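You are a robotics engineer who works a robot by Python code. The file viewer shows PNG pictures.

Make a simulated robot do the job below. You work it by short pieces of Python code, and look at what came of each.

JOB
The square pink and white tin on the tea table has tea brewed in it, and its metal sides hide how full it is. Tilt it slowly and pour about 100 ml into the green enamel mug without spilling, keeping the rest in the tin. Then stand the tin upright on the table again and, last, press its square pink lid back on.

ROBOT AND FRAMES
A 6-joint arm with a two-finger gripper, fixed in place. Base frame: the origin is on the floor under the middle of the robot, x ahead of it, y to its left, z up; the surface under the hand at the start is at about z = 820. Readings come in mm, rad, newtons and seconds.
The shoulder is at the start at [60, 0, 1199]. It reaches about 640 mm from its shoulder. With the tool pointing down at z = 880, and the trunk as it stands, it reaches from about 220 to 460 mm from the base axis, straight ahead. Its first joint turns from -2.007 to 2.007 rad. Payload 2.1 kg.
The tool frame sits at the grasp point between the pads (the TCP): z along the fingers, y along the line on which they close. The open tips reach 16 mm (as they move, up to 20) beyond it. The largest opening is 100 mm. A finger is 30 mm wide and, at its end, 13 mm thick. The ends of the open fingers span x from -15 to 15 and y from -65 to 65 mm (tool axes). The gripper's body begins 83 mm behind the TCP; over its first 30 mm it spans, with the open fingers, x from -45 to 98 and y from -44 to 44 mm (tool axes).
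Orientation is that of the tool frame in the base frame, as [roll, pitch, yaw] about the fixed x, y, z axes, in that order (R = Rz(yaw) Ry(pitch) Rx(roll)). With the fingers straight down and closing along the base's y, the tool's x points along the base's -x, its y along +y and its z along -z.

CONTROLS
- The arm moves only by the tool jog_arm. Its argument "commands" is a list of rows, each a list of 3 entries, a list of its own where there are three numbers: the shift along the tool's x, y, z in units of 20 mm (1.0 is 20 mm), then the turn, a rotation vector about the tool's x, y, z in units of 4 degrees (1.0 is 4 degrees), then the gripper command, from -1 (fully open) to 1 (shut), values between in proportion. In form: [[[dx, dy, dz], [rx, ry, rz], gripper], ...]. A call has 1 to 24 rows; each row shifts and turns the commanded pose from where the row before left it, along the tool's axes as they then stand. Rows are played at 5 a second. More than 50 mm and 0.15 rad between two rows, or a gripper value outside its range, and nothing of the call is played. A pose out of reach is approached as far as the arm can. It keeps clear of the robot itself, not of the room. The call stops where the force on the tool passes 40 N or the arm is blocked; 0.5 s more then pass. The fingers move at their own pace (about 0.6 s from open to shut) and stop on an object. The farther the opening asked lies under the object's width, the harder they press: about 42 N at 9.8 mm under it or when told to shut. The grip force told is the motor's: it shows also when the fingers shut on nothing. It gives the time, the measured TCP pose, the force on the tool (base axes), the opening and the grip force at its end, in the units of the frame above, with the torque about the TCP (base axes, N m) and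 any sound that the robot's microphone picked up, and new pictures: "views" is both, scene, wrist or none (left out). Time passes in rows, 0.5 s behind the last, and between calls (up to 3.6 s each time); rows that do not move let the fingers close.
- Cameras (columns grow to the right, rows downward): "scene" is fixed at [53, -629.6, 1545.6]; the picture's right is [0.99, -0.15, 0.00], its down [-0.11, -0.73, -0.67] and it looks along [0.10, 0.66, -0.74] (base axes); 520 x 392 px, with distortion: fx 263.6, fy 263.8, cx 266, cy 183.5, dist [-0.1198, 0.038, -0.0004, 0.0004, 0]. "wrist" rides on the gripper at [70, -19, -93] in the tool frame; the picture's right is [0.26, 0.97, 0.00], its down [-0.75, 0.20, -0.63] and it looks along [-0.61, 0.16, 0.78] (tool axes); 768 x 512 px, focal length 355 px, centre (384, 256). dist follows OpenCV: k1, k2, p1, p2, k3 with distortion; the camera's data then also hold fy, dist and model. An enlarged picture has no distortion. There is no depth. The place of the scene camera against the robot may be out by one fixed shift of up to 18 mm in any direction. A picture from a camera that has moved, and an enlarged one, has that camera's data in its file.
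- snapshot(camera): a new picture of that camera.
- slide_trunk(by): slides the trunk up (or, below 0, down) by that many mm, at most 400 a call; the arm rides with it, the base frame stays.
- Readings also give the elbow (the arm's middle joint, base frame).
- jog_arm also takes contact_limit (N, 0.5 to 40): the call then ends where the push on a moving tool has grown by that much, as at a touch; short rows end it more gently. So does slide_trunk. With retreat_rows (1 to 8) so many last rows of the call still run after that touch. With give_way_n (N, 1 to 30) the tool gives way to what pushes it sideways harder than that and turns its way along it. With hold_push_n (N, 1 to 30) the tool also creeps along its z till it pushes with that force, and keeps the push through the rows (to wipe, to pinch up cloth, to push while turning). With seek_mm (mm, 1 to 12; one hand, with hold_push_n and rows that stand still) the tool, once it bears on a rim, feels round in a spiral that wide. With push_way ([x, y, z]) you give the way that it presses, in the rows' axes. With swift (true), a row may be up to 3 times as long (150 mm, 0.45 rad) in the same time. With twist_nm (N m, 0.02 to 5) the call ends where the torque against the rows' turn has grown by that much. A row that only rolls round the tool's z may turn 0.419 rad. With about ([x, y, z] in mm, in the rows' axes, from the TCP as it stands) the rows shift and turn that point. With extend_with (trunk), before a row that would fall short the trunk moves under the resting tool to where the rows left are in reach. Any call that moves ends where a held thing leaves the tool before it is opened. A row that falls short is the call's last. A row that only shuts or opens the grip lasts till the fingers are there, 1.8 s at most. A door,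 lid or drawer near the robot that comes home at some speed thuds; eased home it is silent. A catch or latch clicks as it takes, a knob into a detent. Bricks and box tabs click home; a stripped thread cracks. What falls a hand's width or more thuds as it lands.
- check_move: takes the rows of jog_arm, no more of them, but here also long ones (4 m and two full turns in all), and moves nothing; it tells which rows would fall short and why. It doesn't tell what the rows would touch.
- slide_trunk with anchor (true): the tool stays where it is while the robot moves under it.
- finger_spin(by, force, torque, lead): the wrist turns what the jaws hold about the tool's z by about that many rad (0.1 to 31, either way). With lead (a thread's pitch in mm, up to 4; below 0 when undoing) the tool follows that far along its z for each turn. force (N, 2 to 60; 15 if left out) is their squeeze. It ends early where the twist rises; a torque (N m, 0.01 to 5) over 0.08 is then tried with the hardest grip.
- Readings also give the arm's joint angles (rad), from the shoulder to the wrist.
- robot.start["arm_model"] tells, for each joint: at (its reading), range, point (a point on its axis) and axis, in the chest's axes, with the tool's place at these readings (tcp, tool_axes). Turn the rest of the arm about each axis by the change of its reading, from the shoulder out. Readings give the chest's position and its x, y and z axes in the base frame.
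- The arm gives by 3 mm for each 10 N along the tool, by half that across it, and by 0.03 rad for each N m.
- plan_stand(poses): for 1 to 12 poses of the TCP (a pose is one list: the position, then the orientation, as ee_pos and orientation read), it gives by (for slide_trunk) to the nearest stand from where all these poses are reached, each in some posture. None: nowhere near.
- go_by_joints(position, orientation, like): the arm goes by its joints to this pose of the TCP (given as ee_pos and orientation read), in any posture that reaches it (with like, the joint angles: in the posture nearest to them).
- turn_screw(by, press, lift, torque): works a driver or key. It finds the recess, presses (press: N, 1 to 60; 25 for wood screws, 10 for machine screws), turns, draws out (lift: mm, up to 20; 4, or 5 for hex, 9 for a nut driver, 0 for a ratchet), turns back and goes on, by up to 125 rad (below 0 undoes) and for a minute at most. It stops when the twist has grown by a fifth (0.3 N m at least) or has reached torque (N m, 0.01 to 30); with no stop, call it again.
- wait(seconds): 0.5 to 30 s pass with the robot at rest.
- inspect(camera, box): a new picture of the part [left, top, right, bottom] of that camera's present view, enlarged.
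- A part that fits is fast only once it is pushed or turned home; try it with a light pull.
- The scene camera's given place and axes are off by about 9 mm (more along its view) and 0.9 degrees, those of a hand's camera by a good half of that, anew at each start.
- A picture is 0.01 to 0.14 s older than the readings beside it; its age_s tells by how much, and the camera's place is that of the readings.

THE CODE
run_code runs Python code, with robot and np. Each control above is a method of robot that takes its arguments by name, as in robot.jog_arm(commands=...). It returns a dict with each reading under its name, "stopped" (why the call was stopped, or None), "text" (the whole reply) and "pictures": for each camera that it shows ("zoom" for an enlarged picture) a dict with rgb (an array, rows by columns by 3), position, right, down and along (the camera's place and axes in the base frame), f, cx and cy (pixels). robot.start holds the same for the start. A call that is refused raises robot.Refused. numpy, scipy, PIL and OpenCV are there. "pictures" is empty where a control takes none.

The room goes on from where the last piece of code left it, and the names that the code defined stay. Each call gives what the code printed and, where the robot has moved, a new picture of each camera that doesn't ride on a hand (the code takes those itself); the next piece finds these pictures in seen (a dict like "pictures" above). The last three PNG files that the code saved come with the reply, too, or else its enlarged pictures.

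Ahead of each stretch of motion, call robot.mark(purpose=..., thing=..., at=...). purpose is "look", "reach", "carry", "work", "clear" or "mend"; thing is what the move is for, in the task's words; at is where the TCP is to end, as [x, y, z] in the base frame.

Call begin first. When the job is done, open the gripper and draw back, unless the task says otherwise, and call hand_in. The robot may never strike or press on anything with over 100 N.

Request:
begin()

```text
The code runs in /workdir/runs/start0.
t: 0.0
ee_pos: [381.3, 46.9, 1177.7]
orientation: [-3.141, 0.001, 3.141]
contact_force: [0.3, -0.1, 0.5]
torque: [0.0, -0.02, -0.01]
grip_width: 99.9
gripper_force: 0.0
joint angles: [-0.148, 0.447, 0.0, 1.203, 0.0, 1.492, 0.148]
elbow: [176.2, 16.0, 1385.3]
trunk travel left (down, up): [-834.0, 156.0]
chest position: [0.1, 0.5, 1198.5]
chest axes: [[1.0, 0.0, 0.0], [0.0, 1.0, -0.0002], [0.0, 0.0002, 1.0]]
at 0 s; pictures: scene
```

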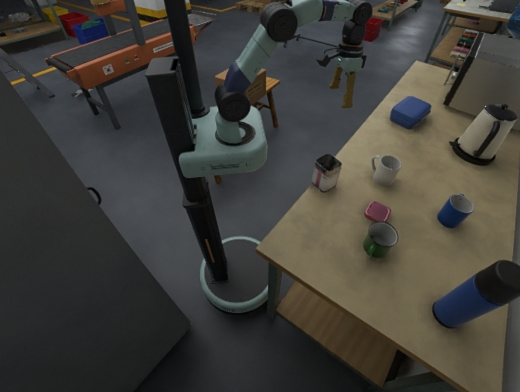

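```python
print(robot.start.keys())
print(robot.start['arm_model'])
from PIL import Image
def sv(p,n):
    Image.fromarray(p['rgb']).save(n)
def cam(p): return {k:v for k,v in p.items() if k!='rgb'}
print({k:cam(v) for k,v in robot.start['pictures'].items()})
r=robot.snapshot(camera='wrist'); w0=r['pictures']['wrist']; sv(w0,'w0.png'); print(cam(w0))
r=robot.inspect(camera='scene',box=[290,135,430,275]); z0=r['pictures']['zoom']; sv(z0,'z0.png'); print(cam(z0), z0['rgb'].shape)
r=robot.inspect(camera='scene',box=[290,145,365,200]); z1=r['pictures']['zoom']; sv(z1,'z1.png'); print(cam(z1), z1['rgb'].shape)
```

```text
dict_keys(['stopped', 'text', 't', 'ee_pos', 'orientation', 'contact_force', 'torque', 'grip_width', 'gripper_force', 'joint angles', 'elbow', 'trunk travel left (down, up)', 'chest position', 'chest axes', 'pictures', 'arm_model'])
{'at': [-0.14783, 0.44698, 0.0, 1.20201, 0.0, 1.49261, 0.14765], 'range': [[-1.95477, 1.95477], [-0.31416, 2.70526], [0.0, 0.0], [0.03491, 2.56563], [-2.86234, 2.86234], [-2.00713, 2.00713], [-3.00197, 3.00197]], 'point': [[60.0, -0.2, -100.0], [60.0, -0.2, 0.0], [88.0, 4.0, 59.1], [180.1, 17.7, 184.0], [246.0, 27.5, 208.9], [381.2, 47.6, 198.2], [381.2, 47.6, 128.2]], 'axis': [[0.0, 0.0002, -1.0], [-0.1472, 0.9891, 0.0002], [0.0, 0.0, 0.0], [-0.1472, 0.9891, 0.0002], [0.9861, 0.1468, -0.0781], [-0.1472, 0.9891, 0.0001], [0.0, 0.0001, -1.0]], 'slides': [False, False, False, False, False, False, False], 'tcp': [381.2, 47.6, -21.8], 'tool_axes': [[-1.0, -0.0001, 0.0], [-0.0001, 1.0, 0.0001], [0.0, 0.0001, -1.0]]}
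{'scene': {'position': array([  53. , -629.6, 1545.6]), 'right': array([ 0.9893, -0.146 ,  0.    ]), 'down': array([-0.1084, -0.7347, -0.6697]), 'along': array([ 0.0978,  0.6626, -0.7426]), 'f': 263.6, 'cx': 266.0, 'cy': 183.5, 'fy': 263.8, 'dist': array([-0.1198,  0.038 , -0.0004,  0.0004,  0.    ]), 'model': 'radial', 'age_s': 0.063}, 'wrist': {'position': array([ 310.4,   29.5, 1270. ]), 'right': array([-2.582e-01,  9.661e-01,  3.000e-04]), 'down': array([0.7504, 0.2004, 0.6299]), 'along': array([ 0.6084,  0.163 , -0.7767]), 'f': 355.3, 'cx': 384.0, 'cy': 256.0, 'age_s': 0.04}}
{'position': array([ 310.4,   29.5, 1270. ]), 'right': array([-2.582e-01,  9.661e-01,  3.000e-04]), 'down': array([0.7504, 0.2004, 0.6299]), 'along': array([ 0.6084,  0.163 , -0.7767]), 'f': 355.3, 'cx': 384.0, 'cy': 256.0, 'age_s': 0.04}
{'position': array([  53. , -629.6, 1545.6]), 'right': array([ 0.9893, -0.146 ,  0.    ]), 'down': array([-0.1084, -0.7347, -0.6697]), 'along': array([ 0.0978,  0.6626, -0.7426]), 'f': 699.2, 'cx': -2.3, 'cy': 134.5, 'age_s': 0.063} (392, 520, 3)
{'position': array([  53. , -629.6, 1545.6]), 'right': array([ 0.9893, -0.146 ,  0.    ]), 'down': array([-0.1084, -0.7347, -0.6697]), 'along': array([ 0.0978,  0.6626, -0.7426]), 'f': 1782.1, 'cx': -162.3, 'cy': 271.6, 'age_s': 0.063} (392, 520, 3)
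at 0 s; pictures: w0.png, z0.png, z1.png
```

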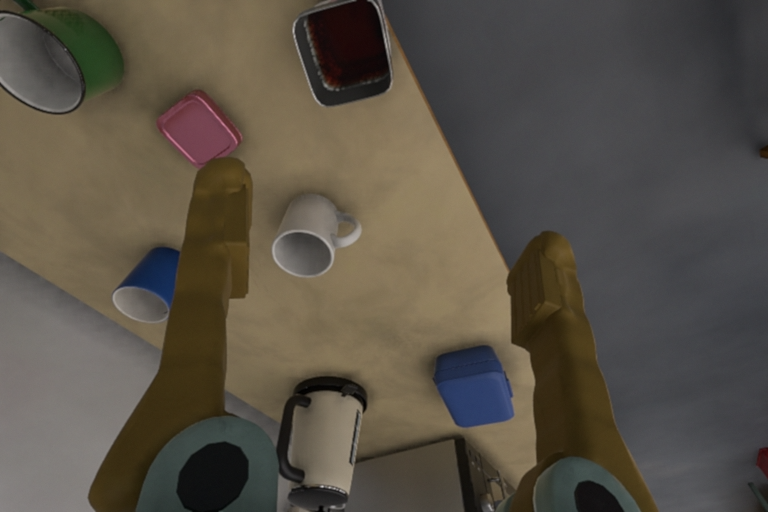

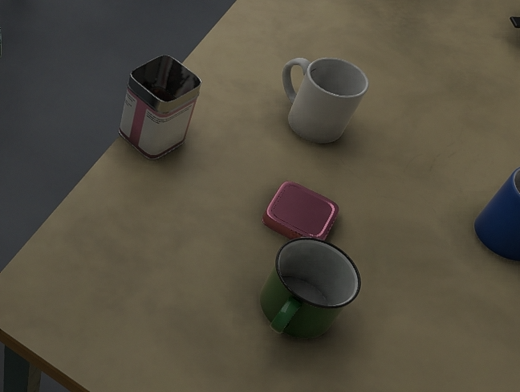

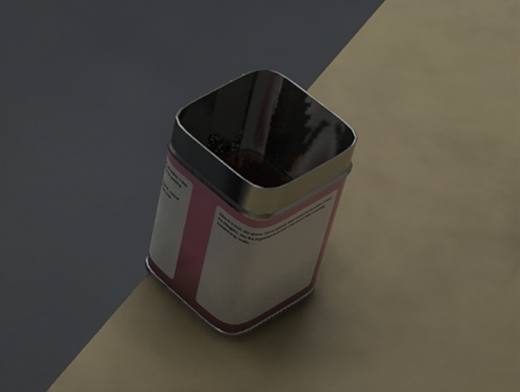

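```python
r=robot.inspect(camera='wrist',box=[260,0,440,120]); wz1=r['pictures']['zoom']; sv(wz1,'wz1.png'); print(cam(wz1), wz1['rgb'].shape)
r=robot.inspect(camera='wrist',box=[0,0,180,120]); wz2=r['pictures']['zoom']; sv(wz2,'wz2.png'); print(cam(wz2))
r=robot.inspect(camera='wrist',box=[130,82,265,172]); wz3=r['pictures']['zoom']; sv(wz3,'wz3.png'); print(cam(wz3))
```

```text
{'position': array([ 310.4,   29.5, 1270. ]), 'right': array([-2.582e-01,  9.661e-01,  3.000e-04]), 'down': array([0.7504, 0.2004, 0.6299]), 'along': array([ 0.6084,  0.163 , -0.7767]), 'f': 1516.1, 'cx': 529.1, 'cy': 1092.3, 'age_s': 0.04} (512, 768, 3)
{'position': array([ 310.4,   29.5, 1270. ]), 'right': array([-2.582e-01,  9.661e-01,  3.000e-04]), 'down': array([0.7504, 0.2004, 0.6299]), 'along': array([ 0.6084,  0.163 , -0.7767]), 'f': 1516.1, 'cx': 1638.4, 'cy': 1092.3, 'age_s': 0.04}
{'position': array([ 310.4,   29.5, 1270. ]), 'right': array([-2.582e-01,  9.661e-01,  3.000e-04]), 'down': array([0.7504, 0.2004, 0.6299]), 'along': array([ 0.6084,  0.163 , -0.7767]), 'f': 2021.5, 'cx': 1445.0, 'cy': 989.9, 'age_s': 0.04}
at 0 s; pictures: wz1.png, wz2.png, wz3.png
```

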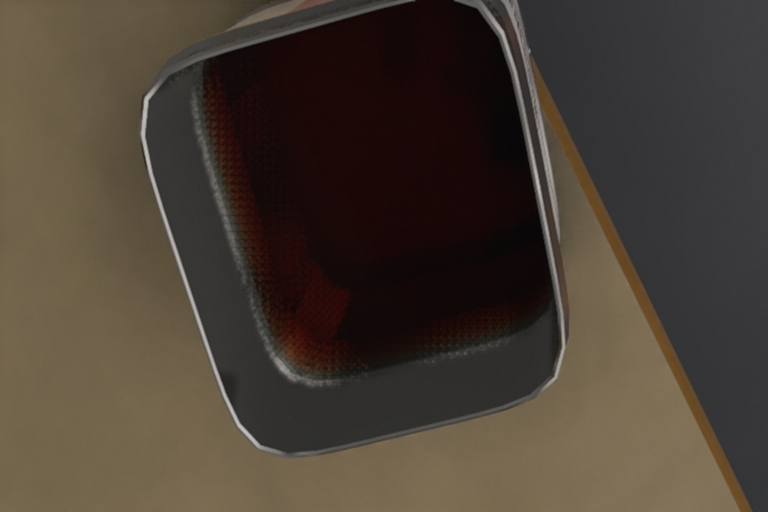

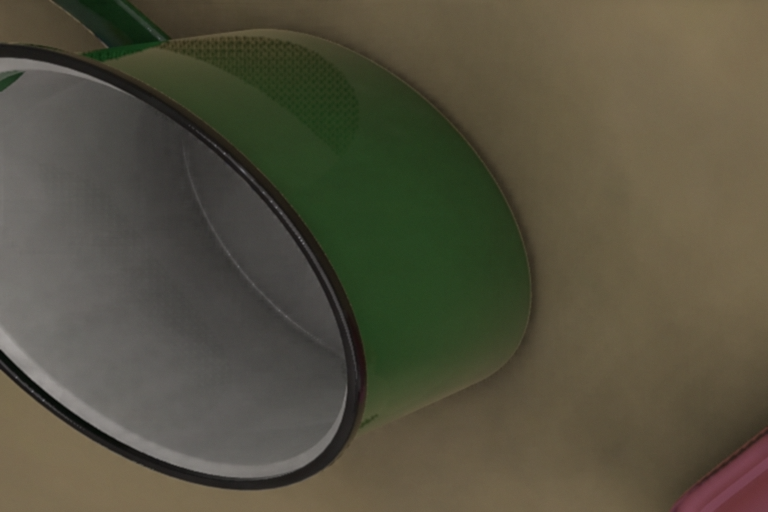

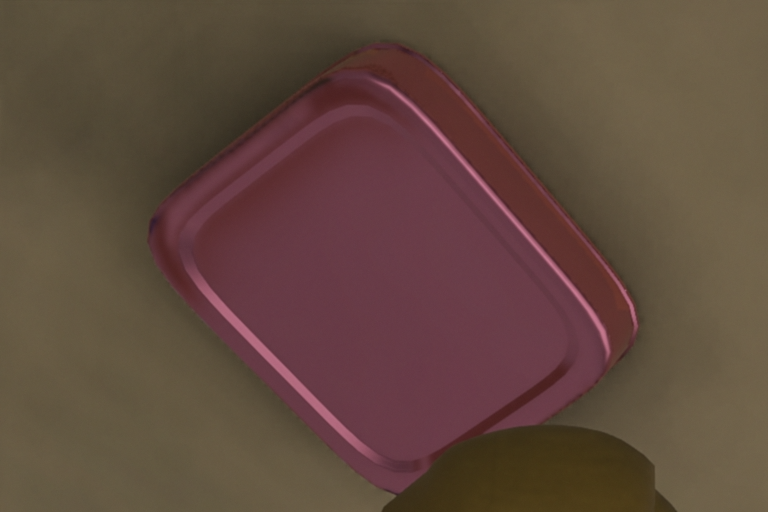

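```python
r=robot.inspect(camera='scene',box=[345,212,415,265]); z2=r['pictures']['zoom']; print(cam(z2))
r=robot.inspect(camera='scene',box=[350,191,406,233]); z3=r['pictures']['zoom']; print(cam(z3))
import cv2
def sv2(p,n,s=2,g=0.7):
    a=(255*(p['rgb']/255.)**g).astype(np.uint8)
    Image.fromarray(cv2.resize(a,None,fx=s,fy=s,interpolation=cv2.INTER_CUBIC)).save(n)
sv2(z1,'z1.png');sv2(z2,'z2.png');sv2(z3,'z3.png')
```

```text
{'position': array([  53. , -629.6, 1545.6]), 'right': array([ 0.9893, -0.146 ,  0.    ]), 'down': array([-0.1084, -0.7347, -0.6697]), 'along': array([ 0.0978,  0.6626, -0.7426]), 'f': 1797.7, 'cx': -545.5, 'cy': -194.1, 'age_s': 0.063}
{'position': array([  53. , -629.6, 1545.6]), 'right': array([ 0.9893, -0.146 ,  0.    ]), 'down': array([-0.1084, -0.7347, -0.6697]), 'along': array([ 0.0978,  0.6626, -0.7426]), 'f': 2278.5, 'cx': -734.8, 'cy': -58.9, 'age_s': 0.063}
at 0 s; pictures: z1.png, z2.png, z3.png
```

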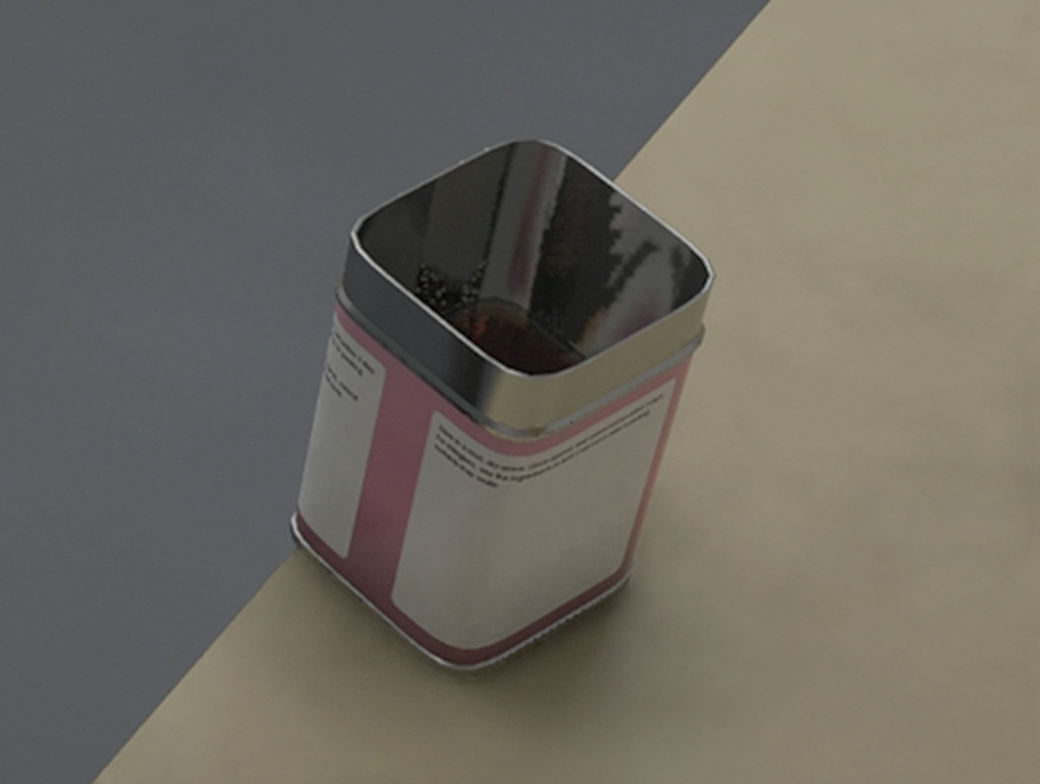

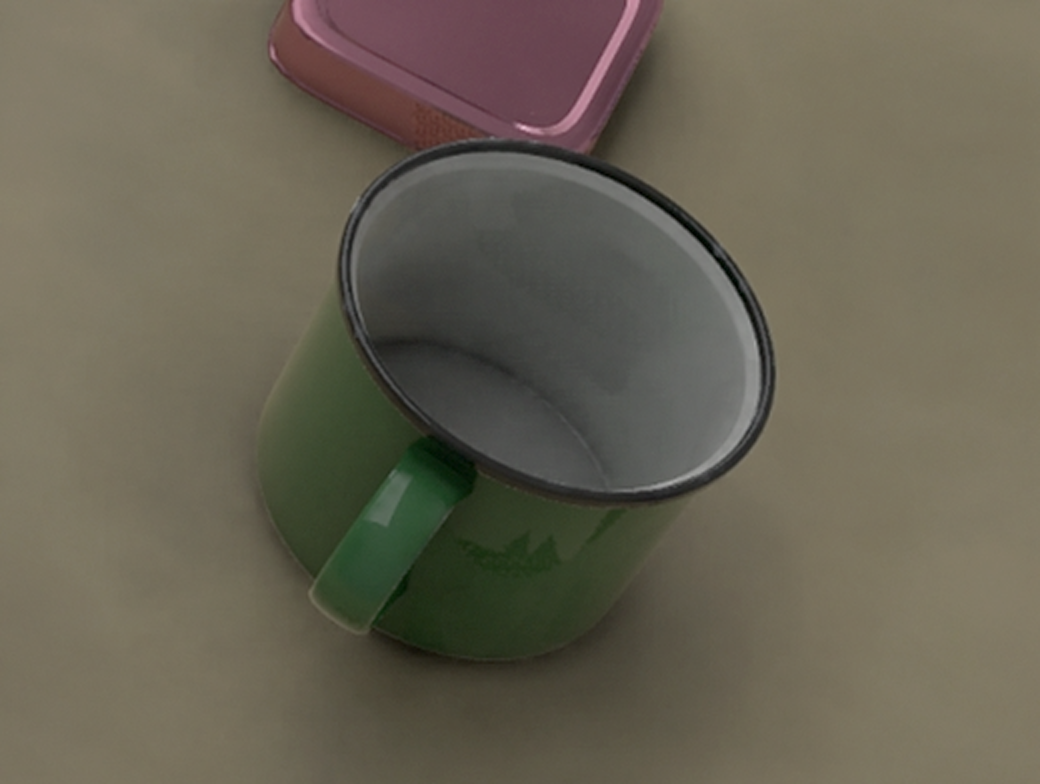

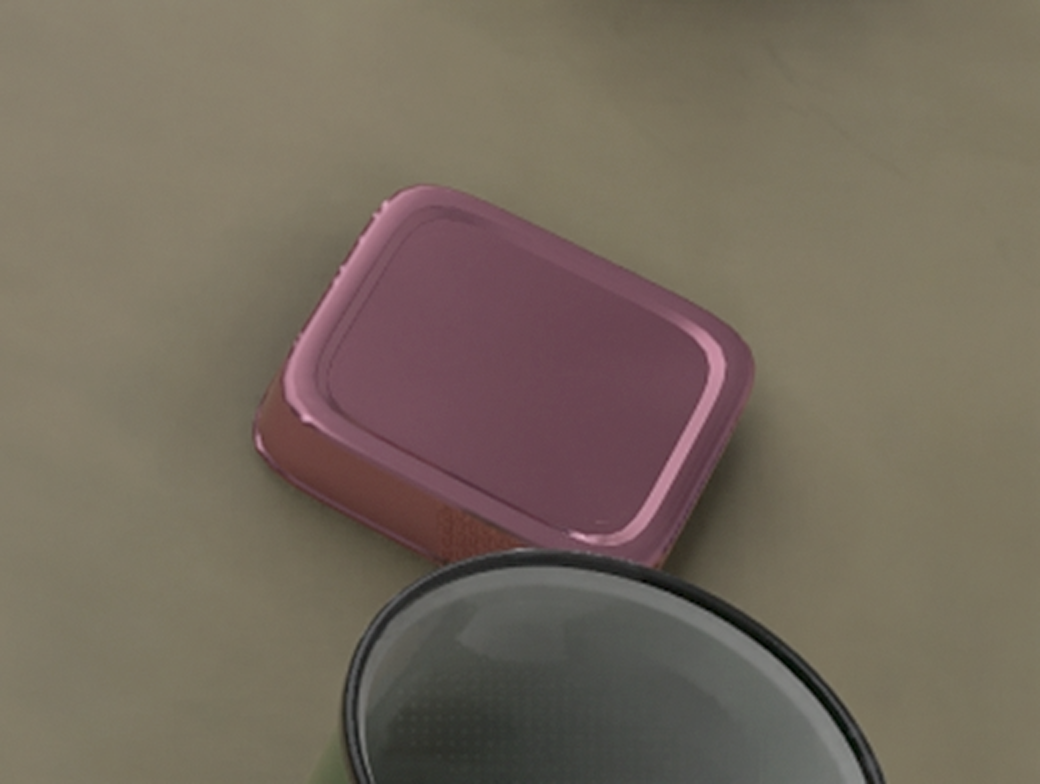

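```python
np.set_printoptions(precision=2,suppress=True,linewidth=150)
def ray(p,u,v):
    d=p['along']+p['right']*(u-p['cx'])/p['f']+p['down']*(v-p['cy'])/p['f']
    return np.array(p['position']),d/np.linalg.norm(d)
def hit(p,u,v,z):
    o,d=ray(p,u,v); return o+d*(z-o[2])/d[2]
def proj(p,X):
    X=np.atleast_2d(X)-p['position']
    zz=X@p['along']
    return np.c_[p['cx']+p['f']*(X@p['right'])/zz,p['cy']+p['f']*(X@p['down'])/zz]
def tri(*rs):
    A=np.zeros((3,3));b=np.zeros(3)
    for o,d in rs:
        M=np.eye(3)-np.outer(d,d);A+=M;b+=M@o
    X=np.linalg.solve(A,b)
    return X,[round(float(np.linalg.norm(np.cross(X-o,d))),1) for o,d in rs]
# tin rim corners
print('tin')
print(tri(ray(wz1,153,88),ray(z1,528/2,374/2)))
print(tri(ray(wz1,268,451),ray(z1,712/2,275/2)))
print(tri(ray(wz1,556,377),ray(z1,530/2,140/2)))
print(tri(ray(wz1,480,4),ray(z1,354/2,235/2)))
print('lid')
print(tri(ray(wz3,357,108),ray(z3,328/2,405/2)))
print(tri(ray(wz3,186,255),ray(z3,620/2,538/2)))
print(tri(ray(wz3,402,466),ray(z3,712/2,345/2)))
print(tri(ray(wz3,574,345),ray(z3,428/2,212/2)))
for z in (820,):
  print([hit(z1,u/2,v/2,z) for u,v in [(293,540),(460,677),(632,585)]])
  print([hit(z3,u/2,v/2,z) for u,v in [(258,452)]],[hit(wz3,u,v,z) for u,v in [(385,42),(638,322)]])
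```

```text
tin
(array([361.35, -33.55, 905.84]), [2.6, 2.6])
(array([424.35,  -0.56, 901.36]), [4.5, 4.5])
(array([393.54,  59.99, 898.37]), [3.3, 3.3])
(array([332.31,  26.39, 902.01]), [1.6, 1.6])
lid
(array([ 486.67, -162.19,  811.24]), [6.5, 6.5])
(array([ 528.73, -200.6 ,  812.85]), [6.6, 6.6])
(array([ 569.91, -157.83,  810.2 ]), [7.0, 7.0])
(array([ 528.41, -117.8 ,  809.76]), [7.3, 7.3])
[array([316.37,  -5.74, 820.  ]), array([347.41, -59.81, 820.  ]), array([403.06, -35.16, 820.  ])]
[array([ 456.31, -177.05,  820.  ])] [array([ 474.88, -154.14,  820.  ]), array([ 522.19, -102.49,  820.  ])]
at 0 s; pictures: none, as the robot has not moved
```

```python
from scipy.spatial.transform import Rotation as Rot, Slerp
from scipy.optimize import least_squares
def fitc(P):
    P=np.array(P)[:,:2];A=np.c_[2*P,np.ones(len(P))];s=np.linalg.lstsq(A,(P**2).sum(1),rcond=None)[0]
    r=np.sqrt(s[2]+s[0]**2+s[1]**2);return s[:2],round(r,1),np.std(np.linalg.norm(P-s[:2],axis=1)).round(2)
mw=[(20,43),(100,64),(200,122),(300,217),(366,380),(330,465),(245,490),(120,456),(0,368)]
ms=[(339,265),(380,178),(500,138),(640,178),(740,267),(776,375),(735,465),(625,505),(500,480),(380,380)]
for z in (880,890,900):
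    print(z,fitc([hit(wz2,u,v,z) for u,v in mw]),fitc([hit(z2,u/2,v/2,z) for u,v in ms]))
for z in (900,915,930):
    P=np.array([hit(wz1,u,v,z) for u,v in [(153,88),(268,451),(556,377),(480,4)]])
    Q=np.array([hit(z1,u/2,v/2,z) for u,v in [(528,374),(712,275),(530,140),(354,235)]])
    print(z,P.mean(0),Q.mean(0))
print('white mug',hit(w0,303,254,900),hit(w0,360,230,870),'blue cup',hit(w0,145,304,900))
print('edge',hit(w0,392,30,810),hit(w0,508,268,810))
print('edge scene',hit(z0,0,272,810),hit(z0,236,0,810))
am=robot.start['arm_model']
Q0=np.array(am['at']);PT=np.array(am['point']);AX=np.array(am['axis']);RG=np.array(am['range'])
T0=np.array(am['tcp']);R0=np.array(am['tool_axes']).T
JI=[0,1,3,4,5,6]
def fk(q,cz=1199.,pts=False):
    R=np.eye(3);t=np.zeros(3);ps=[]
    for i in range(7):
        ps.append(R@PT[i]+t+[0,0,cz])
        if i==2: continue
        Ri=Rot.from_rotvec(AX[i]/np.linalg.norm(AX[i])*(q[i]-Q0[i])).as_matrix()
        t=t+R@(PT[i]-Ri@PT[i]);R=R@Ri
    p=R@T0+t+[0,0,cz]
    return (p,R@R0,np.array(ps)) if pts else (p,R@R0)
def ik(p,R,q0,cz=1199.):
    q=np.array(q0,float)
    for it in range(40):
        Rr=np.eye(3);t=np.zeros(3);os=[];ax=[]
        for i in JI:
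            a=AX[i]/np.linalg.norm(AX[i]);os.append(Rr@PT[i]+t);ax.append(Rr@a)
            Ri=cv2.Rodrigues(a*(q[i]-Q0[i]))[0]
            t=t+Rr@(PT[i]-Ri@PT[i]);Rr=Rr@Ri
        pp=Rr@T0+t;RR=Rr@R0
        e=np.r_[(p-[0,0,cz]-pp)/200,cv2.Rodrigues(R@RR.T)[0].ravel()]
        if np.linalg.norm(e)<1e-3: break
        ax=np.array(ax);J=np.r_[np.cross(ax,pp-np.array(os)).T/200,ax.T]
        dq=J.T@np.linalg.solve(J@J.T+1e-4*np.eye(6),e)
        m=np.abs(dq).max()
        q[JI]+=dq*min(1,0.4/m)
    return q,np.linalg.norm(e)
def Rtool(az,pit,up=True):
    a,b=np.radians([az,pit])
    z=np.array([np.cos(a)*np.cos(b),np.sin(a)*np.cos(b),-np.sin(b)])
    x=np.array([np.cos(a)*np.sin(b),np.sin(a)*np.sin(b),np.cos(b)])*(1 if up else -1)
    return np.c_[x,np.cross(z,x),z]
def Rof(r): return Rot.from_euler('xyz',r['orientation']).as_matrix()
print(fk(Q0,pts=True))
print(robot.start['contact_force'],robot.start['ee_pos'],robot.start['orientation'])
r=robot.inspect(camera='scene',box=[130,0,400,204]); sv2(r['pictures']['zoom'],'a.png')
```

```text
880 (array([ 473.33, -286.32]), np.float64(46.7), np.float64(0.45)) (array([ 456.56, -285.08]), np.float64(44.4), np.float64(0.36))
890 (array([ 469.15, -278.22]), np.float64(45.5), np.float64(0.44)) (array([ 450.49, -290.26]), np.float64(43.8), np.float64(0.35))
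900 (array([ 464.97, -270.12]), np.float64(44.3), np.float64(0.43)) (array([ 444.43, -295.43]), np.float64(43.1), np.float64(0.35))
900 [381.12  11.92 900.  ] [375.62  14.96 900.  ]
915 [378.26  12.63 915.  ] [368.13  -0.01 915.  ]
930 [375.39  13.35 930.  ] [360.63 -14.99 930.  ]
white mug [624.79   1.82 900.  ] [587.95  69.89 870.  ] blue cup [ 782.9  -216.41  900.  ]
edge [359.34  51.88 810.  ] [641.48 338.23 810.  ]
edge scene [ 120.09 -194.08  810.  ] [599.3  274.26 810.  ]
(array([ 381.2,   47.6, 1177.2]), array([[-1., -0.,  0.],
       [-0.,  1.,  0.],
       [ 0.,  0., -1.]]), array([[  60. ,   -0.2, 1099. ],
       [  60. ,   -0.2, 1199. ],
       [  88. ,    4. , 1258.1],
       [ 180.1,   17.7, 1383. ],
       [ 246. ,   27.5, 1407.9],
       [ 381.2,   47.6, 1397.2],
       [ 381.2,   47.6, 1327.2]]))
[0.3, -0.1, 0.5] [381.3, 46.9, 1177.7] [-3.141, 0.001, 3.141]
at 0 s; pictures: a.png
```

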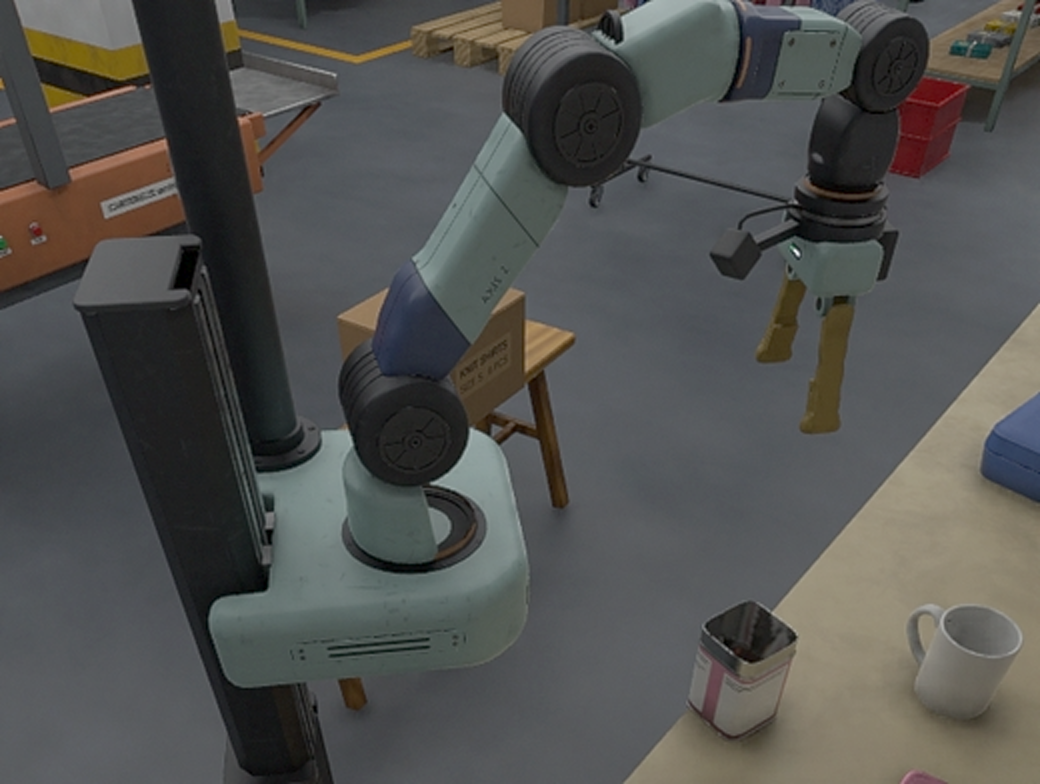

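```python
def marg(q): return min(min(q[i]-RG[i,0],RG[i,1]-q[i]) for i in JI)
def Rz(d): return Rot.from_euler('z',d,degrees=True).as_matrix()
def Rtilt(phi,th):
    a=np.radians(phi);return Rot.from_rotvec(np.array([-np.sin(a),np.cos(a),0])*np.radians(th)).as_matrix()
def uv(a): return np.array([np.cos(np.radians(a)),np.sin(np.radians(a)),0])
def interp(p0,Ra,p1,Rb,n):
    s=Slerp([0,1],Rot.from_matrix([Ra,Rb]))
    return [(p0+(p1-p0)*k/n,s(k/n).as_matrix()) for k in range(1,n+1)]
def track(path,q,cz):
    qs=[];em=0
    for p,R in path:
        q,e=ik(p,R,q,cz);qs.append(q.copy());em=max(em,e)
    return np.array(qs),em
tin=np.array([380,13,850.]);mug=np.array([470,-285,880.])
for cz in (1199,1100):
 for az in (-62.4,):
  for pit in (20,30,40,50):
    Rg=Rtool(az,pit)
    pre=tin-Rg[:,2]*110
    qs,e=track(interp(T0+[0,0,1199],R0,pre,Rg,24)+interp(pre,Rg,tin,Rg,4),Q0,cz)
    print('cz',cz,'pit',pit,'pre',qs[23],'grasp',qs[-1],'m',round(min(map(marg,qs)),2),round(e,3))
    qg=qs[-1]
    lipt=Rg.T@(uv(az-45)*47+[0,0,50])
    for az2 in (-62.4,-40):
        phi=az2-45;lip=mug-uv(phi)*18+[0,0,30]
        path=[]
        for th in range(0,71,10):
            R=Rtilt(phi,th)@Rtool(az2,pit);l=lip if th>=40 else lip-uv(phi)*(40-th)+[0,0,40-th]
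            path.append((l-R@lipt,R))
        qs,e=track(interp(tin,Rg,*path[0],10)+path,qg,cz)
        print('    az2',az2,qs[10],qs[-3],qs[-1],'m',round(min(map(marg,qs)),2),round(e,3))
```

```text
cz 1199 pit 20 pre [-1.02  1.81  0.    0.77 -0.94  1.54 -0.48] grasp [-0.72  1.88  0.    0.89 -1.23  1.33 -0.36] m 0.47 0.001
    az2 -62.4 [ 0.    1.77  0.    0.77 -1.78  1.01 -0.62] [ 0.38  1.24  0.    1.45 -2.77  0.32  0.68] [ 0.57  1.17  0.    1.44 -4.2   0.31  2.16] m -1.34 0.001
    az2 -40 [ 0.19  1.53  0.    1.62 -2.64  1.23  0.01] [ 0.6   1.18  0.    1.63 -3.86  0.47  1.23] [ 0.74  1.2   0.    1.35 -4.89  0.6   2.39] m -2.02 0.001
cz 1199 pit 30 pre [-0.96  1.48  0.    1.27 -0.94  1.26 -0.37] grasp [-0.67  1.67  0.    1.21 -1.25  1.11 -0.28] m 0.52 0.001
    az2 -62.4 [ 0.04  1.6   0.    0.95 -1.69  0.85 -0.68] [ 0.48  1.23  0.    1.36 -3.9   0.14  1.71] [ 0.66  1.24  0.    1.24 -4.88  0.48  2.77] m -2.02 0.001
    az2 -40 [ 0.22  1.39  0.    1.7  -2.65  1.   -0.03] [ 0.66  1.21  0.    1.43 -4.68  0.42  2.01] [ 0.78  1.35  0.    0.98 -5.28  0.86  2.79] m -2.42 0.001
cz 1199 pit 40 pre [-0.86  1.24  0.    1.56 -0.97  1.04 -0.37] grasp [-0.59  1.51  0.    1.42 -1.29  0.91 -0.27] m 0.53 0.0
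    az2 -62.4 [ 0.1   1.5   0.    1.   -1.49  0.7  -0.9 ] [ 0.56  1.28  0.    1.17 -2.07 -0.32 -0.18] [ 0.73  1.39  0.    0.9  -2.08 -0.76 -0.04] m 0.61 0.0
    az2 -40 [ 0.26  1.27  0.    1.7  -2.63  0.72 -0.11] [ 0.7   1.3   0.    1.12 -5.32  0.63  2.63] [ 0.81  1.81  0.   -0.   -5.53  1.38  3.24] m -2.67 0.059
cz 1199 pit 50 pre [-0.74  1.04  0.    1.76 -0.99  0.84 -0.45] grasp [-0.5   1.38  0.    1.56 -1.32  0.72 -0.3 ] m 0.53 0.0
    az2 -62.4 [ 0.16  1.45  0.    0.93 -1.13  0.61 -1.3 ] [ 0.63  1.43  0.    0.81  0.75  0.67 -3.02] [ 0.78  1.58  0.    0.5   0.91  1.07 -2.98] m -0.02 0.074
    az2 -40 [ 0.3   1.2   0.    1.63 -2.48  0.42 -0.3 ] [ 0.72  1.6   0.    0.44 -5.64  1.08  3.03] [ 0.82  1.6   0.    0.44 -5.55  1.39  3.08] m -2.78 0.273
cz 1100 pit 20 pre [-1.02  1.31  0.    1.36 -0.94  1.49 -0.41] grasp [-0.72  1.37  0.    1.52 -1.26  1.29 -0.25] m -0.19 0.083
    az2 -62.4 [ 0.    1.28  0.    1.33 -1.81  1.03 -0.55] [ 0.38  0.87  0.    1.63 -2.32  0.15  0.22] [ 0.57  0.83  0.    1.55 -1.81 -0.27 -0.2 ] m 0.54 0.0
    az2 -40 [ 0.19  1.09  0.    2.01 -2.63  1.18 -0.03] [ 0.6   0.8   0.    1.79 -4.25  0.34  1.66] [ 0.74  0.87  0.    1.47 -5.16  0.66  2.73] m -2.3 0.001
cz 1100 pit 30 pre [-0.96  1.07  0.    1.59 -0.92  1.31 -0.44] grasp [-0.67  1.22  0.    1.67 -1.25  1.11 -0.28] m -0.16 0.082
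    az2 -62.4 [ 0.04  1.17  0.    1.36 -1.66  0.85 -0.72] [ 0.48  0.88  0.    1.51 -2.34 -0.13  0.17] [ 0.66  0.91  0.    1.37 -2.07 -0.55  0.02] m 0.52 0.0
    az2 -40 [ 0.22  0.95  0.    2.01 -2.6   0.89 -0.11] [ 0.66  0.86  0.    1.57 -5.11  0.46  2.48] [ 0.78  1.02  0.    1.14 -5.39  0.96  2.96] m -2.53 0.001
cz 1100 pit 40 pre [-0.86  2.26  0.   -1.19 -1.03  2.17 -1.77] grasp [-0.59  2.5   0.   -1.21 -0.91  1.83 -1.72] m -1.27 0.08
    az2 -62.4 [ 0.1   2.08  0.   -0.74 -0.73  1.31 -2.13] [ 0.56  1.94  0.   -0.74  0.28  1.42 -2.32] [ 0.73  1.82  0.   -0.51  0.65  1.44 -2.36] m -1.26 0.0
    az2 -40 [ 0.26  2.43  0.   -1.37 -0.35  1.28 -2.75] [ 0.7   1.92  0.   -0.7   0.51  1.59 -2.78] [ 0.81  1.51  0.    0.13  0.76  1.5  -2.94] m -1.51 0.001
cz 1100 pit 50 pre [-0.74  0.68  0.    1.86 -0.83  1.   -0.71] grasp [-0.5   0.96  0.    1.85 -1.19  0.76 -0.48] m -0.14 0.079
    az2 -62.4 [ 0.16  1.08  0.    1.19 -0.99  0.67 -1.46] [ 0.63  1.09  0.    1.    0.65  0.78 -2.88] [ 0.78  1.38  0.    0.45  0.85  1.24 -2.79] m 0.11 0.001
    az2 -40 [ 0.3   0.81  0.    1.81 -2.05  0.29 -0.76] [ 0.72  1.2   0.    0.78  0.63  1.13 -3.22] [ 0.82  1.6   0.   -0.02  0.74  1.73 -2.91] m -0.36 0.195
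at 0 s; pictures: none, as the robot has not moved
```

```python
az=-62.4
for cz in (1199,):
  for pit in (15,20,25,30):
    Rg=Rtool(az,pit)
    qg,e=ik(tin,Rg,[-0.7,1.8,0,1,-1.2,1.2,-0.3],cz)
    for side,az2s in ((-45,(-85,-75,-68)),(45,(-75,-62.4,-50))):
      lipt=Rg.T@(uv(az+side)*47+[0,0,50])
      for az2 in az2s:
        phi=az2+side;lip=mug-uv(phi)*18+[0,0,30]
        path=[]
        for th in range(0,71,5):
            R=Rtilt(phi,th)@Rtool(az2,pit);l=lip if th>=40 else lip-uv(phi)*(40-th)*1.3+[0,0,40-th]
            path.append((l-R@lipt,R))
        qs,e=track(interp(tin,Rg,*path[0],10)+path,qg,cz)
        print(pit,side,az2,qs[10],qs[-5],qs[-1],'m',round(min(map(marg,qs)),2),round(e,3),'q6',np.abs(qs[:,5]).min().round(2))
```

```text
15 -45 -85 [-0.04  1.92  0.    0.26 -1.3   1.3  -1.02] [ 0.21  1.56  0.    0.7  -1.18  0.61 -0.55] [ 0.35  1.27  0.    1.18 -1.74  0.23  0.18] m 0.23 0.492 q6 0.23
15 -45 -75 [-0.05  1.94  0.    0.33 -1.5   1.18 -0.92] [ 0.25  1.37  0.    1.16 -1.78  0.44 -0.05] [ 0.42  1.2   0.    1.37 -2.79  0.19  1.06] m 0.07 0.25 q6 0.19
15 -45 -68 [-0.05  2.    0.    0.31 -1.6   1.12 -0.88] [ 0.29  1.3   0.    1.35 -2.24  0.41  0.3 ] [ 0.47  1.17  0.    1.45 -3.39  0.23  1.52] m -0.52 0.122 q6 0.23
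15 45 -75 [ 0.08  1.63  0.    1.48 -1.91  1.3  -0.04] [ 0.23  1.43  0.    1.   -1.04  0.99 -1.73] [ 0.27  1.49  0.    0.65 -0.71  1.32 -2.34] m 0.6 0.106 q6 0.91
15 45 -62.4 [ 0.3   1.61  0.    1.72 -2.38  1.44  0.13] [ 0.3   1.29  0.    1.38 -1.42  0.76 -1.52] [ 0.3   1.43  0.    0.8  -0.87  1.11 -2.4 ] m 0.48 0.001 q6 0.75
15 45 -50 [ 0.62  1.62  0.    1.79 -2.9   1.57  0.07] [ 0.41  1.22  0.    1.59 -1.9   0.65 -1.29] [ 0.36  1.27  0.    1.19 -1.11  0.83 -2.31] m -0.04 0.001 q6 0.64
20 -45 -85 [-0.02  1.72  0.    0.63 -1.26  1.2  -0.89] [ 0.25  2.01  0.   -0.26 -0.61  0.87 -1.26] [ 0.41  2.14  0.   -0.64 -0.13  0.92 -1.52] m -0.68 0.446 q6 0.73
20 -45 -75 [-0.04  1.84  0.    0.47 -1.42  1.11 -0.92] [ 0.3   1.33  0.    1.19 -1.81  0.33 -0.05] [ 0.47  1.2   0.    1.35 -3.54  0.15  1.76] m -0.67 0.21 q6 0.14
20 -45 -68 [-0.04  1.79  0.    0.65 -1.59  1.05 -0.76] [ 0.34  1.27  0.    1.35 -2.36  0.3   0.38] [ 0.52  1.18  0.    1.41 -3.97  0.24  2.05] m -1.11 0.065 q6 0.2
20 45 -75 [ 0.1   1.54  0.    1.56 -1.92  1.21 -0.04] [ 0.25  1.48  0.    0.83 -0.89  1.07 -1.91] [ 0.29  1.65  0.    0.29 -0.65  1.51 -2.48] m 0.26 0.196 q6 0.87
20 45 -62.4 [ 0.32  1.53  0.    1.8  -2.41  1.35  0.13] [ 0.31  1.31  0.    1.26 -1.21  0.79 -1.75] [ 0.31  1.8   0.    0.01 -0.72  1.48 -2.75] m -0.03 0.021 q6 0.72
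20 45 -50 [ 0.63  1.53  0.    1.86 -2.91  1.47  0.06] [ 0.4   1.22  0.    1.49 -1.62  0.62 -1.56] [ 0.35  1.35  0.    0.98 -0.95  0.96 -2.5 ] m -0.05 0.001 q6 0.62
25 -45 -85 [-0.01  1.88  0.    0.23 -1.11  1.23 -1.17] [ 0.3   2.02  0.   -0.33 -0.45  0.87 -1.42] [ 0.46  2.14  0.   -0.64  0.03  0.92 -1.65] m -0.68 0.452 q6 0.78
25 -45 -75 [-0.02  1.86  0.    0.36 -1.31  1.07 -1.06] [ 0.35  2.19  0.   -0.63 -0.25  0.92 -1.75] [ 0.52  2.19  0.   -0.74  0.21  0.99 -1.94] m -0.78 0.195 q6 0.89
25 -45 -68 [-0.02  1.85  0.    0.44 -1.45  1.   -0.96] [ 0.39  1.26  0.    1.34 -2.57  0.18  0.54] [ 0.57  1.2   0.    1.34 -4.46  0.3   2.49] m -1.59 0.05 q6 0.14
25 45 -75 [ 0.13  1.46  0.    1.64 -1.94  1.12 -0.05] [ 0.28  1.59  0.    0.55 -0.76  1.21 -2.1 ] [ 0.31  1.51  0.    0.55 -0.57  1.49 -2.43] m 0.51 0.285 q6 0.83
25 45 -62.4 [ 0.34  1.44  0.    1.85 -2.44  1.25  0.11] [ 0.33  1.35  0.    1.11 -1.01  0.86 -1.97] [ 0.32  1.83  0.   -0.08 -0.67  1.59 -2.8 ] m -0.12 0.106 q6 0.69
25 45 -50 [ 0.64  1.45  0.    1.92 -2.92  1.35  0.05] [ 0.4   1.25  0.    1.37 -1.33  0.64 -1.85] [ 0.35  1.5   0.    0.65 -0.81  1.16 -2.69] m -0.06 0.001 q6 0.58
30 -45 -85 [ 0.01  1.67  0.    0.58 -1.08  1.1  -1.07] [ 0.34  1.4   0.    0.93 -0.91  0.29 -0.87] [ 0.51  1.26  0.    1.19  1.74  0.14 -3.42] m -0.42 0.408 q6 0.05
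30 -45 -75 [ 0.    1.85  0.    0.3  -1.21  1.04 -1.17] [ 0.39  1.3   0.    1.18 -1.5   0.09 -0.44] [ 0.57  1.24  0.    1.25 -1.51 -0.29 -0.36] m 0.26 0.177 q6 0.01
30 -45 -68 [ 0.    1.73  0.    0.62 -1.41  0.93 -0.95] [ 0.44  1.25  0.    1.3  -3.32  0.07  1.25] [ 0.62  1.23  0.    1.25 -4.78  0.4   2.77] m -1.91 0.018 q6 0.07
30 45 -75 [ 0.16  1.39  0.    1.69 -1.96  1.02 -0.07] [ 0.3   1.58  0.    0.53 -0.66  1.27 -2.17] [ 0.33  1.52  0.    0.53 -0.51  1.56 -2.44] m 0.45 0.372 q6 0.78
30 45 -62.4 [ 0.37  1.37  0.    1.9  -2.46  1.14  0.09] [ 0.34  1.41  0.    0.91 -0.84  0.97 -2.17] [ 0.33  1.83  0.   -0.1  -0.63  1.67 -2.81] m -0.14 0.184 q6 0.64
30 45 -50 [ 0.65  1.37  0.    1.95 -2.93  1.22  0.04] [ 0.41  1.29  0.    1.22 -1.08  0.72 -2.12] [ 0.36  1.53  0.    0.55 -0.74  1.27 -2.76] m -0.07 0.068 q6 0.53
at 0 s; pictures: none, as the robot has not moved
```

```python
cz=1069;pit=15
Rg=Rtool(az,pit);tin=np.array([380,13,858.])
pre=tin-Rg[:,2]*110+[0,0,35]
def bez(P,t):
    P=[np.array(p,float) for p in P]
    while len(P)>1:P=[a+(b-a)*t for a,b in zip(P[:-1],P[1:])]
    return P[0]
sl=Slerp([0,1],Rot.from_matrix([R0,Rg]))
ctrl=[T0+[0,0,cz],[345,115,1000],pre]
path=[(bez(ctrl,t),sl(t).as_matrix()) for t in np.linspace(0,1,11)]
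def wcam(p,R):
    return dict(position=p+R@[70,-19,-93],right=R@(R0.T@w0['right']),down=R@(R0.T@w0['down']),along=R@(R0.T@w0['along']),f=355.3,cx=384,cy=256)
qs,e=track(path+[(tin,Rg)],Q0,cz)
for (p,R),q in zip(path+[(tin,Rg)],qs):
    print(p,q,proj(wcam(p,R),[[380,13,900],mug,[530,-160,812]]).ravel().round())
qg=qs[-1]
lipt=Rg.T@(uv(az-45)*47+[0,0,42])
for az2 in (-90,-85,-80):
    phi=az2-45;lip=mug-uv(phi)*18+[0,0,30]
    path=[]
    for th in range(30,71,5):
        R=Rtilt(phi,th)@Rtool(az2,pit);path.append((lip-R@lipt,R))
    qs,e=track(interp(tin,Rg,*path[0],10)+path,qg,cz)
    print(az2,e);print(qs[10::2])
for az2 in (-62,-55):
    lipt=Rg.T@(uv(az+45)*47+[0,0,42])
    phi=az2+45;lip=mug-uv(phi)*18+[0,0,30]
    path=[]
    for th in range(30,71,5):
        R=Rtilt(phi,th)@Rtool(az2,pit);path.append((lip-R@lipt,R))
    qs,e=track(interp(tin,Rg,*path[0],10)+path,qg,cz)
    print(az2,e);print(qs[10::2])
for pl in (45,50,55):
    print('lid',pl,ik(np.array([532,-160,822.]),Rtool(-43,pl),[0,1.2,0,1,-.6,.8,-2],cz))
```

```text
[ 381.2   47.6 1047.2] [-0.15  0.45  0.    1.2   0.    1.49  0.15] [ 332.   94. -110.  102.  147.  176.]
[ 374.18   60.33 1037.45] [-0.27  0.54  0.    1.11 -0.11  1.59  0.1 ] [335. 117. -99.  34. 141. 161.]
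[ 367.6    71.55 1027.07] [-0.38  0.64  0.    1.03 -0.22  1.68  0.04] [334. 133. -68. -29. 139. 142.]
[ 361.46   81.27 1016.06] [-0.49  0.73  0.    0.98 -0.33  1.75 -0.04] [332. 143. -16. -82. 144. 120.]
[ 355.76   89.48 1004.43] [-0.59  0.82  0.    0.95 -0.43  1.8  -0.13] [ 330.  148.   52. -118.  155.   98.]
[350.49  96.19 992.17] [-0.68  0.89  0.    0.97 -0.52  1.82 -0.21] [ 329.  148.  127. -135.  173.   78.]
[345.67 101.39 979.28] [-0.76  0.95  0.    1.02 -0.61  1.81 -0.29] [ 332.  144.  205. -134.  198.   61.]
[341.29 105.09 965.77] [-0.84  1.01  0.    1.1  -0.7   1.78 -0.35] [ 338.  139.  278. -117.  229.   51.]
[337.34 107.29 951.63] [-0.91  1.05  0.    1.2  -0.78  1.74 -0.4 ] [350. 132. 344. -88. 263.  47.]
[333.84 107.98 936.86] [-0.98  1.09  0.    1.32 -0.87  1.68 -0.44] [366. 125. 401. -50. 298.  50.]
[330.77 107.16 921.47] [-1.04  1.14  0.    1.45 -0.96  1.62 -0.46] [388. 120. 449.  -6. 333.  60.]
[380.  13. 858.] [-0.74  1.29  0.    1.59 -1.26  1.38 -0.26] [429. 148. 485. -47. 323.  44.]
-90 0.0695929264755273
[[ 0.12  1.36  0.    0.66 -1.07  1.06 -0.91]
 [ 0.16  1.39  0.    0.49 -0.94  1.03 -0.99]
 [ 0.21  1.15  0.    0.86 -0.92  0.8  -0.82]
 [ 0.27  1.01  0.    1.07 -0.87  0.61 -0.75]
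 [ 0.35  0.9   0.    1.23 -0.77  0.42 -0.76]]
-85 0.0005560237484894284
[[ 0.12  1.37  0.    0.65 -1.12  1.01 -0.93]
 [ 0.16  1.18  0.    0.92 -1.08  0.83 -0.81]
 [ 0.22  1.04  0.    1.09 -1.03  0.66 -0.75]
 [ 0.29  0.93  0.    1.23 -0.94  0.49 -0.74]
 [ 0.37  0.85  0.    1.33 -0.74  0.31 -0.85]]
-80 0.0007963989940824126
[[ 0.13  1.21  0.    1.01 -1.28  0.86 -0.75]
 [ 0.18  1.07  0.    1.15 -1.23  0.71 -0.69]
 [ 0.24  0.96  0.    1.27 -1.15  0.54 -0.67]
 [ 0.32  0.87  0.    1.35 -1.01  0.38 -0.74]
 [ 0.4   0.8   0.    1.42 -0.65  0.22 -1.03]]
-62 0.0003719714962881974
[[ 0.3   0.84  0.    1.87 -1.84  0.78 -0.95]
 [ 0.3   0.81  0.    1.74 -1.49  0.75 -1.44]
 [ 0.3   0.82  0.    1.55 -1.16  0.84 -1.91]
 [ 0.3   0.9   0.    1.29 -0.92  1.03 -2.3 ]
 [ 0.3   1.07  0.    0.89 -0.79  1.3  -2.63]]
-55 0.0003775531411350093
[[ 0.39  0.8   0.    1.97 -2.13  0.74 -0.82]
 [ 0.37  0.76  0.    1.85 -1.73  0.65 -1.33]
 [ 0.36  0.76  0.    1.68 -1.31  0.71 -1.87]
 [ 0.34  0.83  0.    1.44 -1.02  0.88 -2.3 ]
 [ 0.33  0.95  0.    1.12 -0.85  1.12 -2.64]]
lid 45 (array([ 0.15,  1.21,  0.  ,  1.27, -1.64,  0.41, -1.05]), np.float64(1.5789780009363872e-06))
lid 50 (array([ 0.17,  1.21,  0.  ,  1.19, -1.23,  0.38, -1.47]), np.float64(0.0004938617679276936))
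lid 55 (array([ 0.19,  1.23,  0.  ,  1.06, -0.81,  0.43, -1.91]), np.float64(8.63456799236644e-05))
at 0 s; pictures: none, as the robot has not moved
```

```python
S={'r':robot.start}
def cur(): return np.array(S['r']['ee_pos'],float),Rof(S['r'])
def rows_for(path,g,start=None):
    p,R=start if start is not None else cur();rows=[]
    for k,(p1,R1) in enumerate(path):
        gg=g[k] if np.ndim(g) else g
        rows.append([(R.T@(p1-p)/20).tolist(),(np.degrees(Rot.from_matrix(R.T@R1).as_rotvec())/4).tolist(),float(gg)])
        p,R=p1,R1
    return rows
def ease(n,a=0.25):
    t=(np.arange(n)+.5)/n;v=np.minimum(1,np.minimum(t,1-t)/a);return np.cumsum(v)/v.sum()
def show(r):
    print({k:r[k] for k in ('t','stopped','ee_pos','orientation','contact_force','torque','grip_width','gripper_force','joint angles','chest position') if k in r})
    ex={k:v for k,v in r.items() if k not in robot.start}
    if ex: print(ex)
def jog(rows,**k):
    r=robot.jog_arm(commands=rows,**k);S['r']=r;show(r);return r
def rowmax(rows): return max(np.linalg.norm(r[0])*20 for r in rows),max(np.radians(np.linalg.norm(r[1])*4) for r in rows)
p,R=cur()
sl=Slerp([0,1],Rot.from_matrix([R,Rg]))
hi=pre+[0,0,130]
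path=[(bez([p,[350,100,1130],hi],t),sl(min(t,1)).as_matrix()) for t in ease(22)]
rows=rows_for(path,-1);print(rowmax(rows))
c=robot.check_move(commands=rows);print(c['text'],c.keys())
```

```text
(np.float64(9.405701667310444), np.float64(0.13870801722717083))
every row is in reach dict_keys(['stopped', 'text', 'every row is in reach', 'pictures'])
at 0 s; pictures: scene
```

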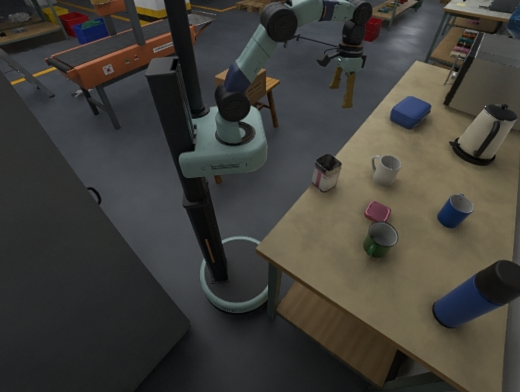

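```python
def zoom(c,box): return robot.inspect(camera=c,box=[int(round(b)) for b in box])['pictures']['zoom']
def tiles(n=3):
    # whole wrist view, n times enlarged
    W,H=768//n,int(np.ceil(512/n));base=robot.snapshot(camera='wrist')['pictures']['wrist']
    big=np.zeros((512*n,768*n,3),np.uint8);out=dict(base);out.update(f=base['f']*n,cx=384.*n,cy=256.*n)
    for i in range(n):
        for j in range(n):
            z=zoom('wrist',[W*j,H*i,W*(j+1),H*(i+1)])
            big[512*i:512*(i+1),768*j:768*(j+1)]=z['rgb']
            assert abs(z['cx']+768*j-out['cx'])<.6 and abs(z['cy']+512*i-out['cy'])<.6,(z['cx'],z['cy'],z['f'])
    out['rgb']=big;out['p'],out['R']=cur();return out
V0=tiles(4)
print(robot.snapshot(camera='wrist').keys())
robot.mark(purpose='reach',thing='square pink and white tin',at=[380,13,858])
r=jog(rows)
V1=tiles(4);print(cam(V1))
sv2(V1,'a.png',0.5)
```

```text
dict_keys(['stopped', 'text', 'taken', 'pictures'])
{'t': 4.7, 'stopped': None, 'ee_pos': [330.2, 107.1, 1050.0], 'orientation': [3.127, -1.306, -1.076], 'contact_force': [-0.1, -0.1, -0.8], 'torque': [0.02, 0.03, 0.02], 'grip_width': 99.9, 'gripper_force': 0.1, 'joint angles': [-1.045, 1.141, 0.0, 1.443, -0.955, 1.625, -0.466], 'chest position': [0.1, 0.8, 1198.5]}
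{"joints allow a turn about the tool's z of": [3.316, -2.443]}
{'position': array([ 313. ,  180.9, 1140.1]), 'right': array([-0.82, -0.51,  0.25]), 'down': array([-0.55,  0.62, -0.56]), 'along': array([ 0.13, -0.6 , -0.79]), 'f': 1421.2, 'cx': 1536.0, 'cy': 1024.0, 'age_s': 0.033, 'p': array([ 330.2,  107.1, 1050. ]), 'R': array([[ 0.12, -0.89,  0.45],
       [-0.23, -0.46, -0.86],
       [ 0.97,  0.  , -0.26]])}
at 5 s; pictures: scene, a.png
```

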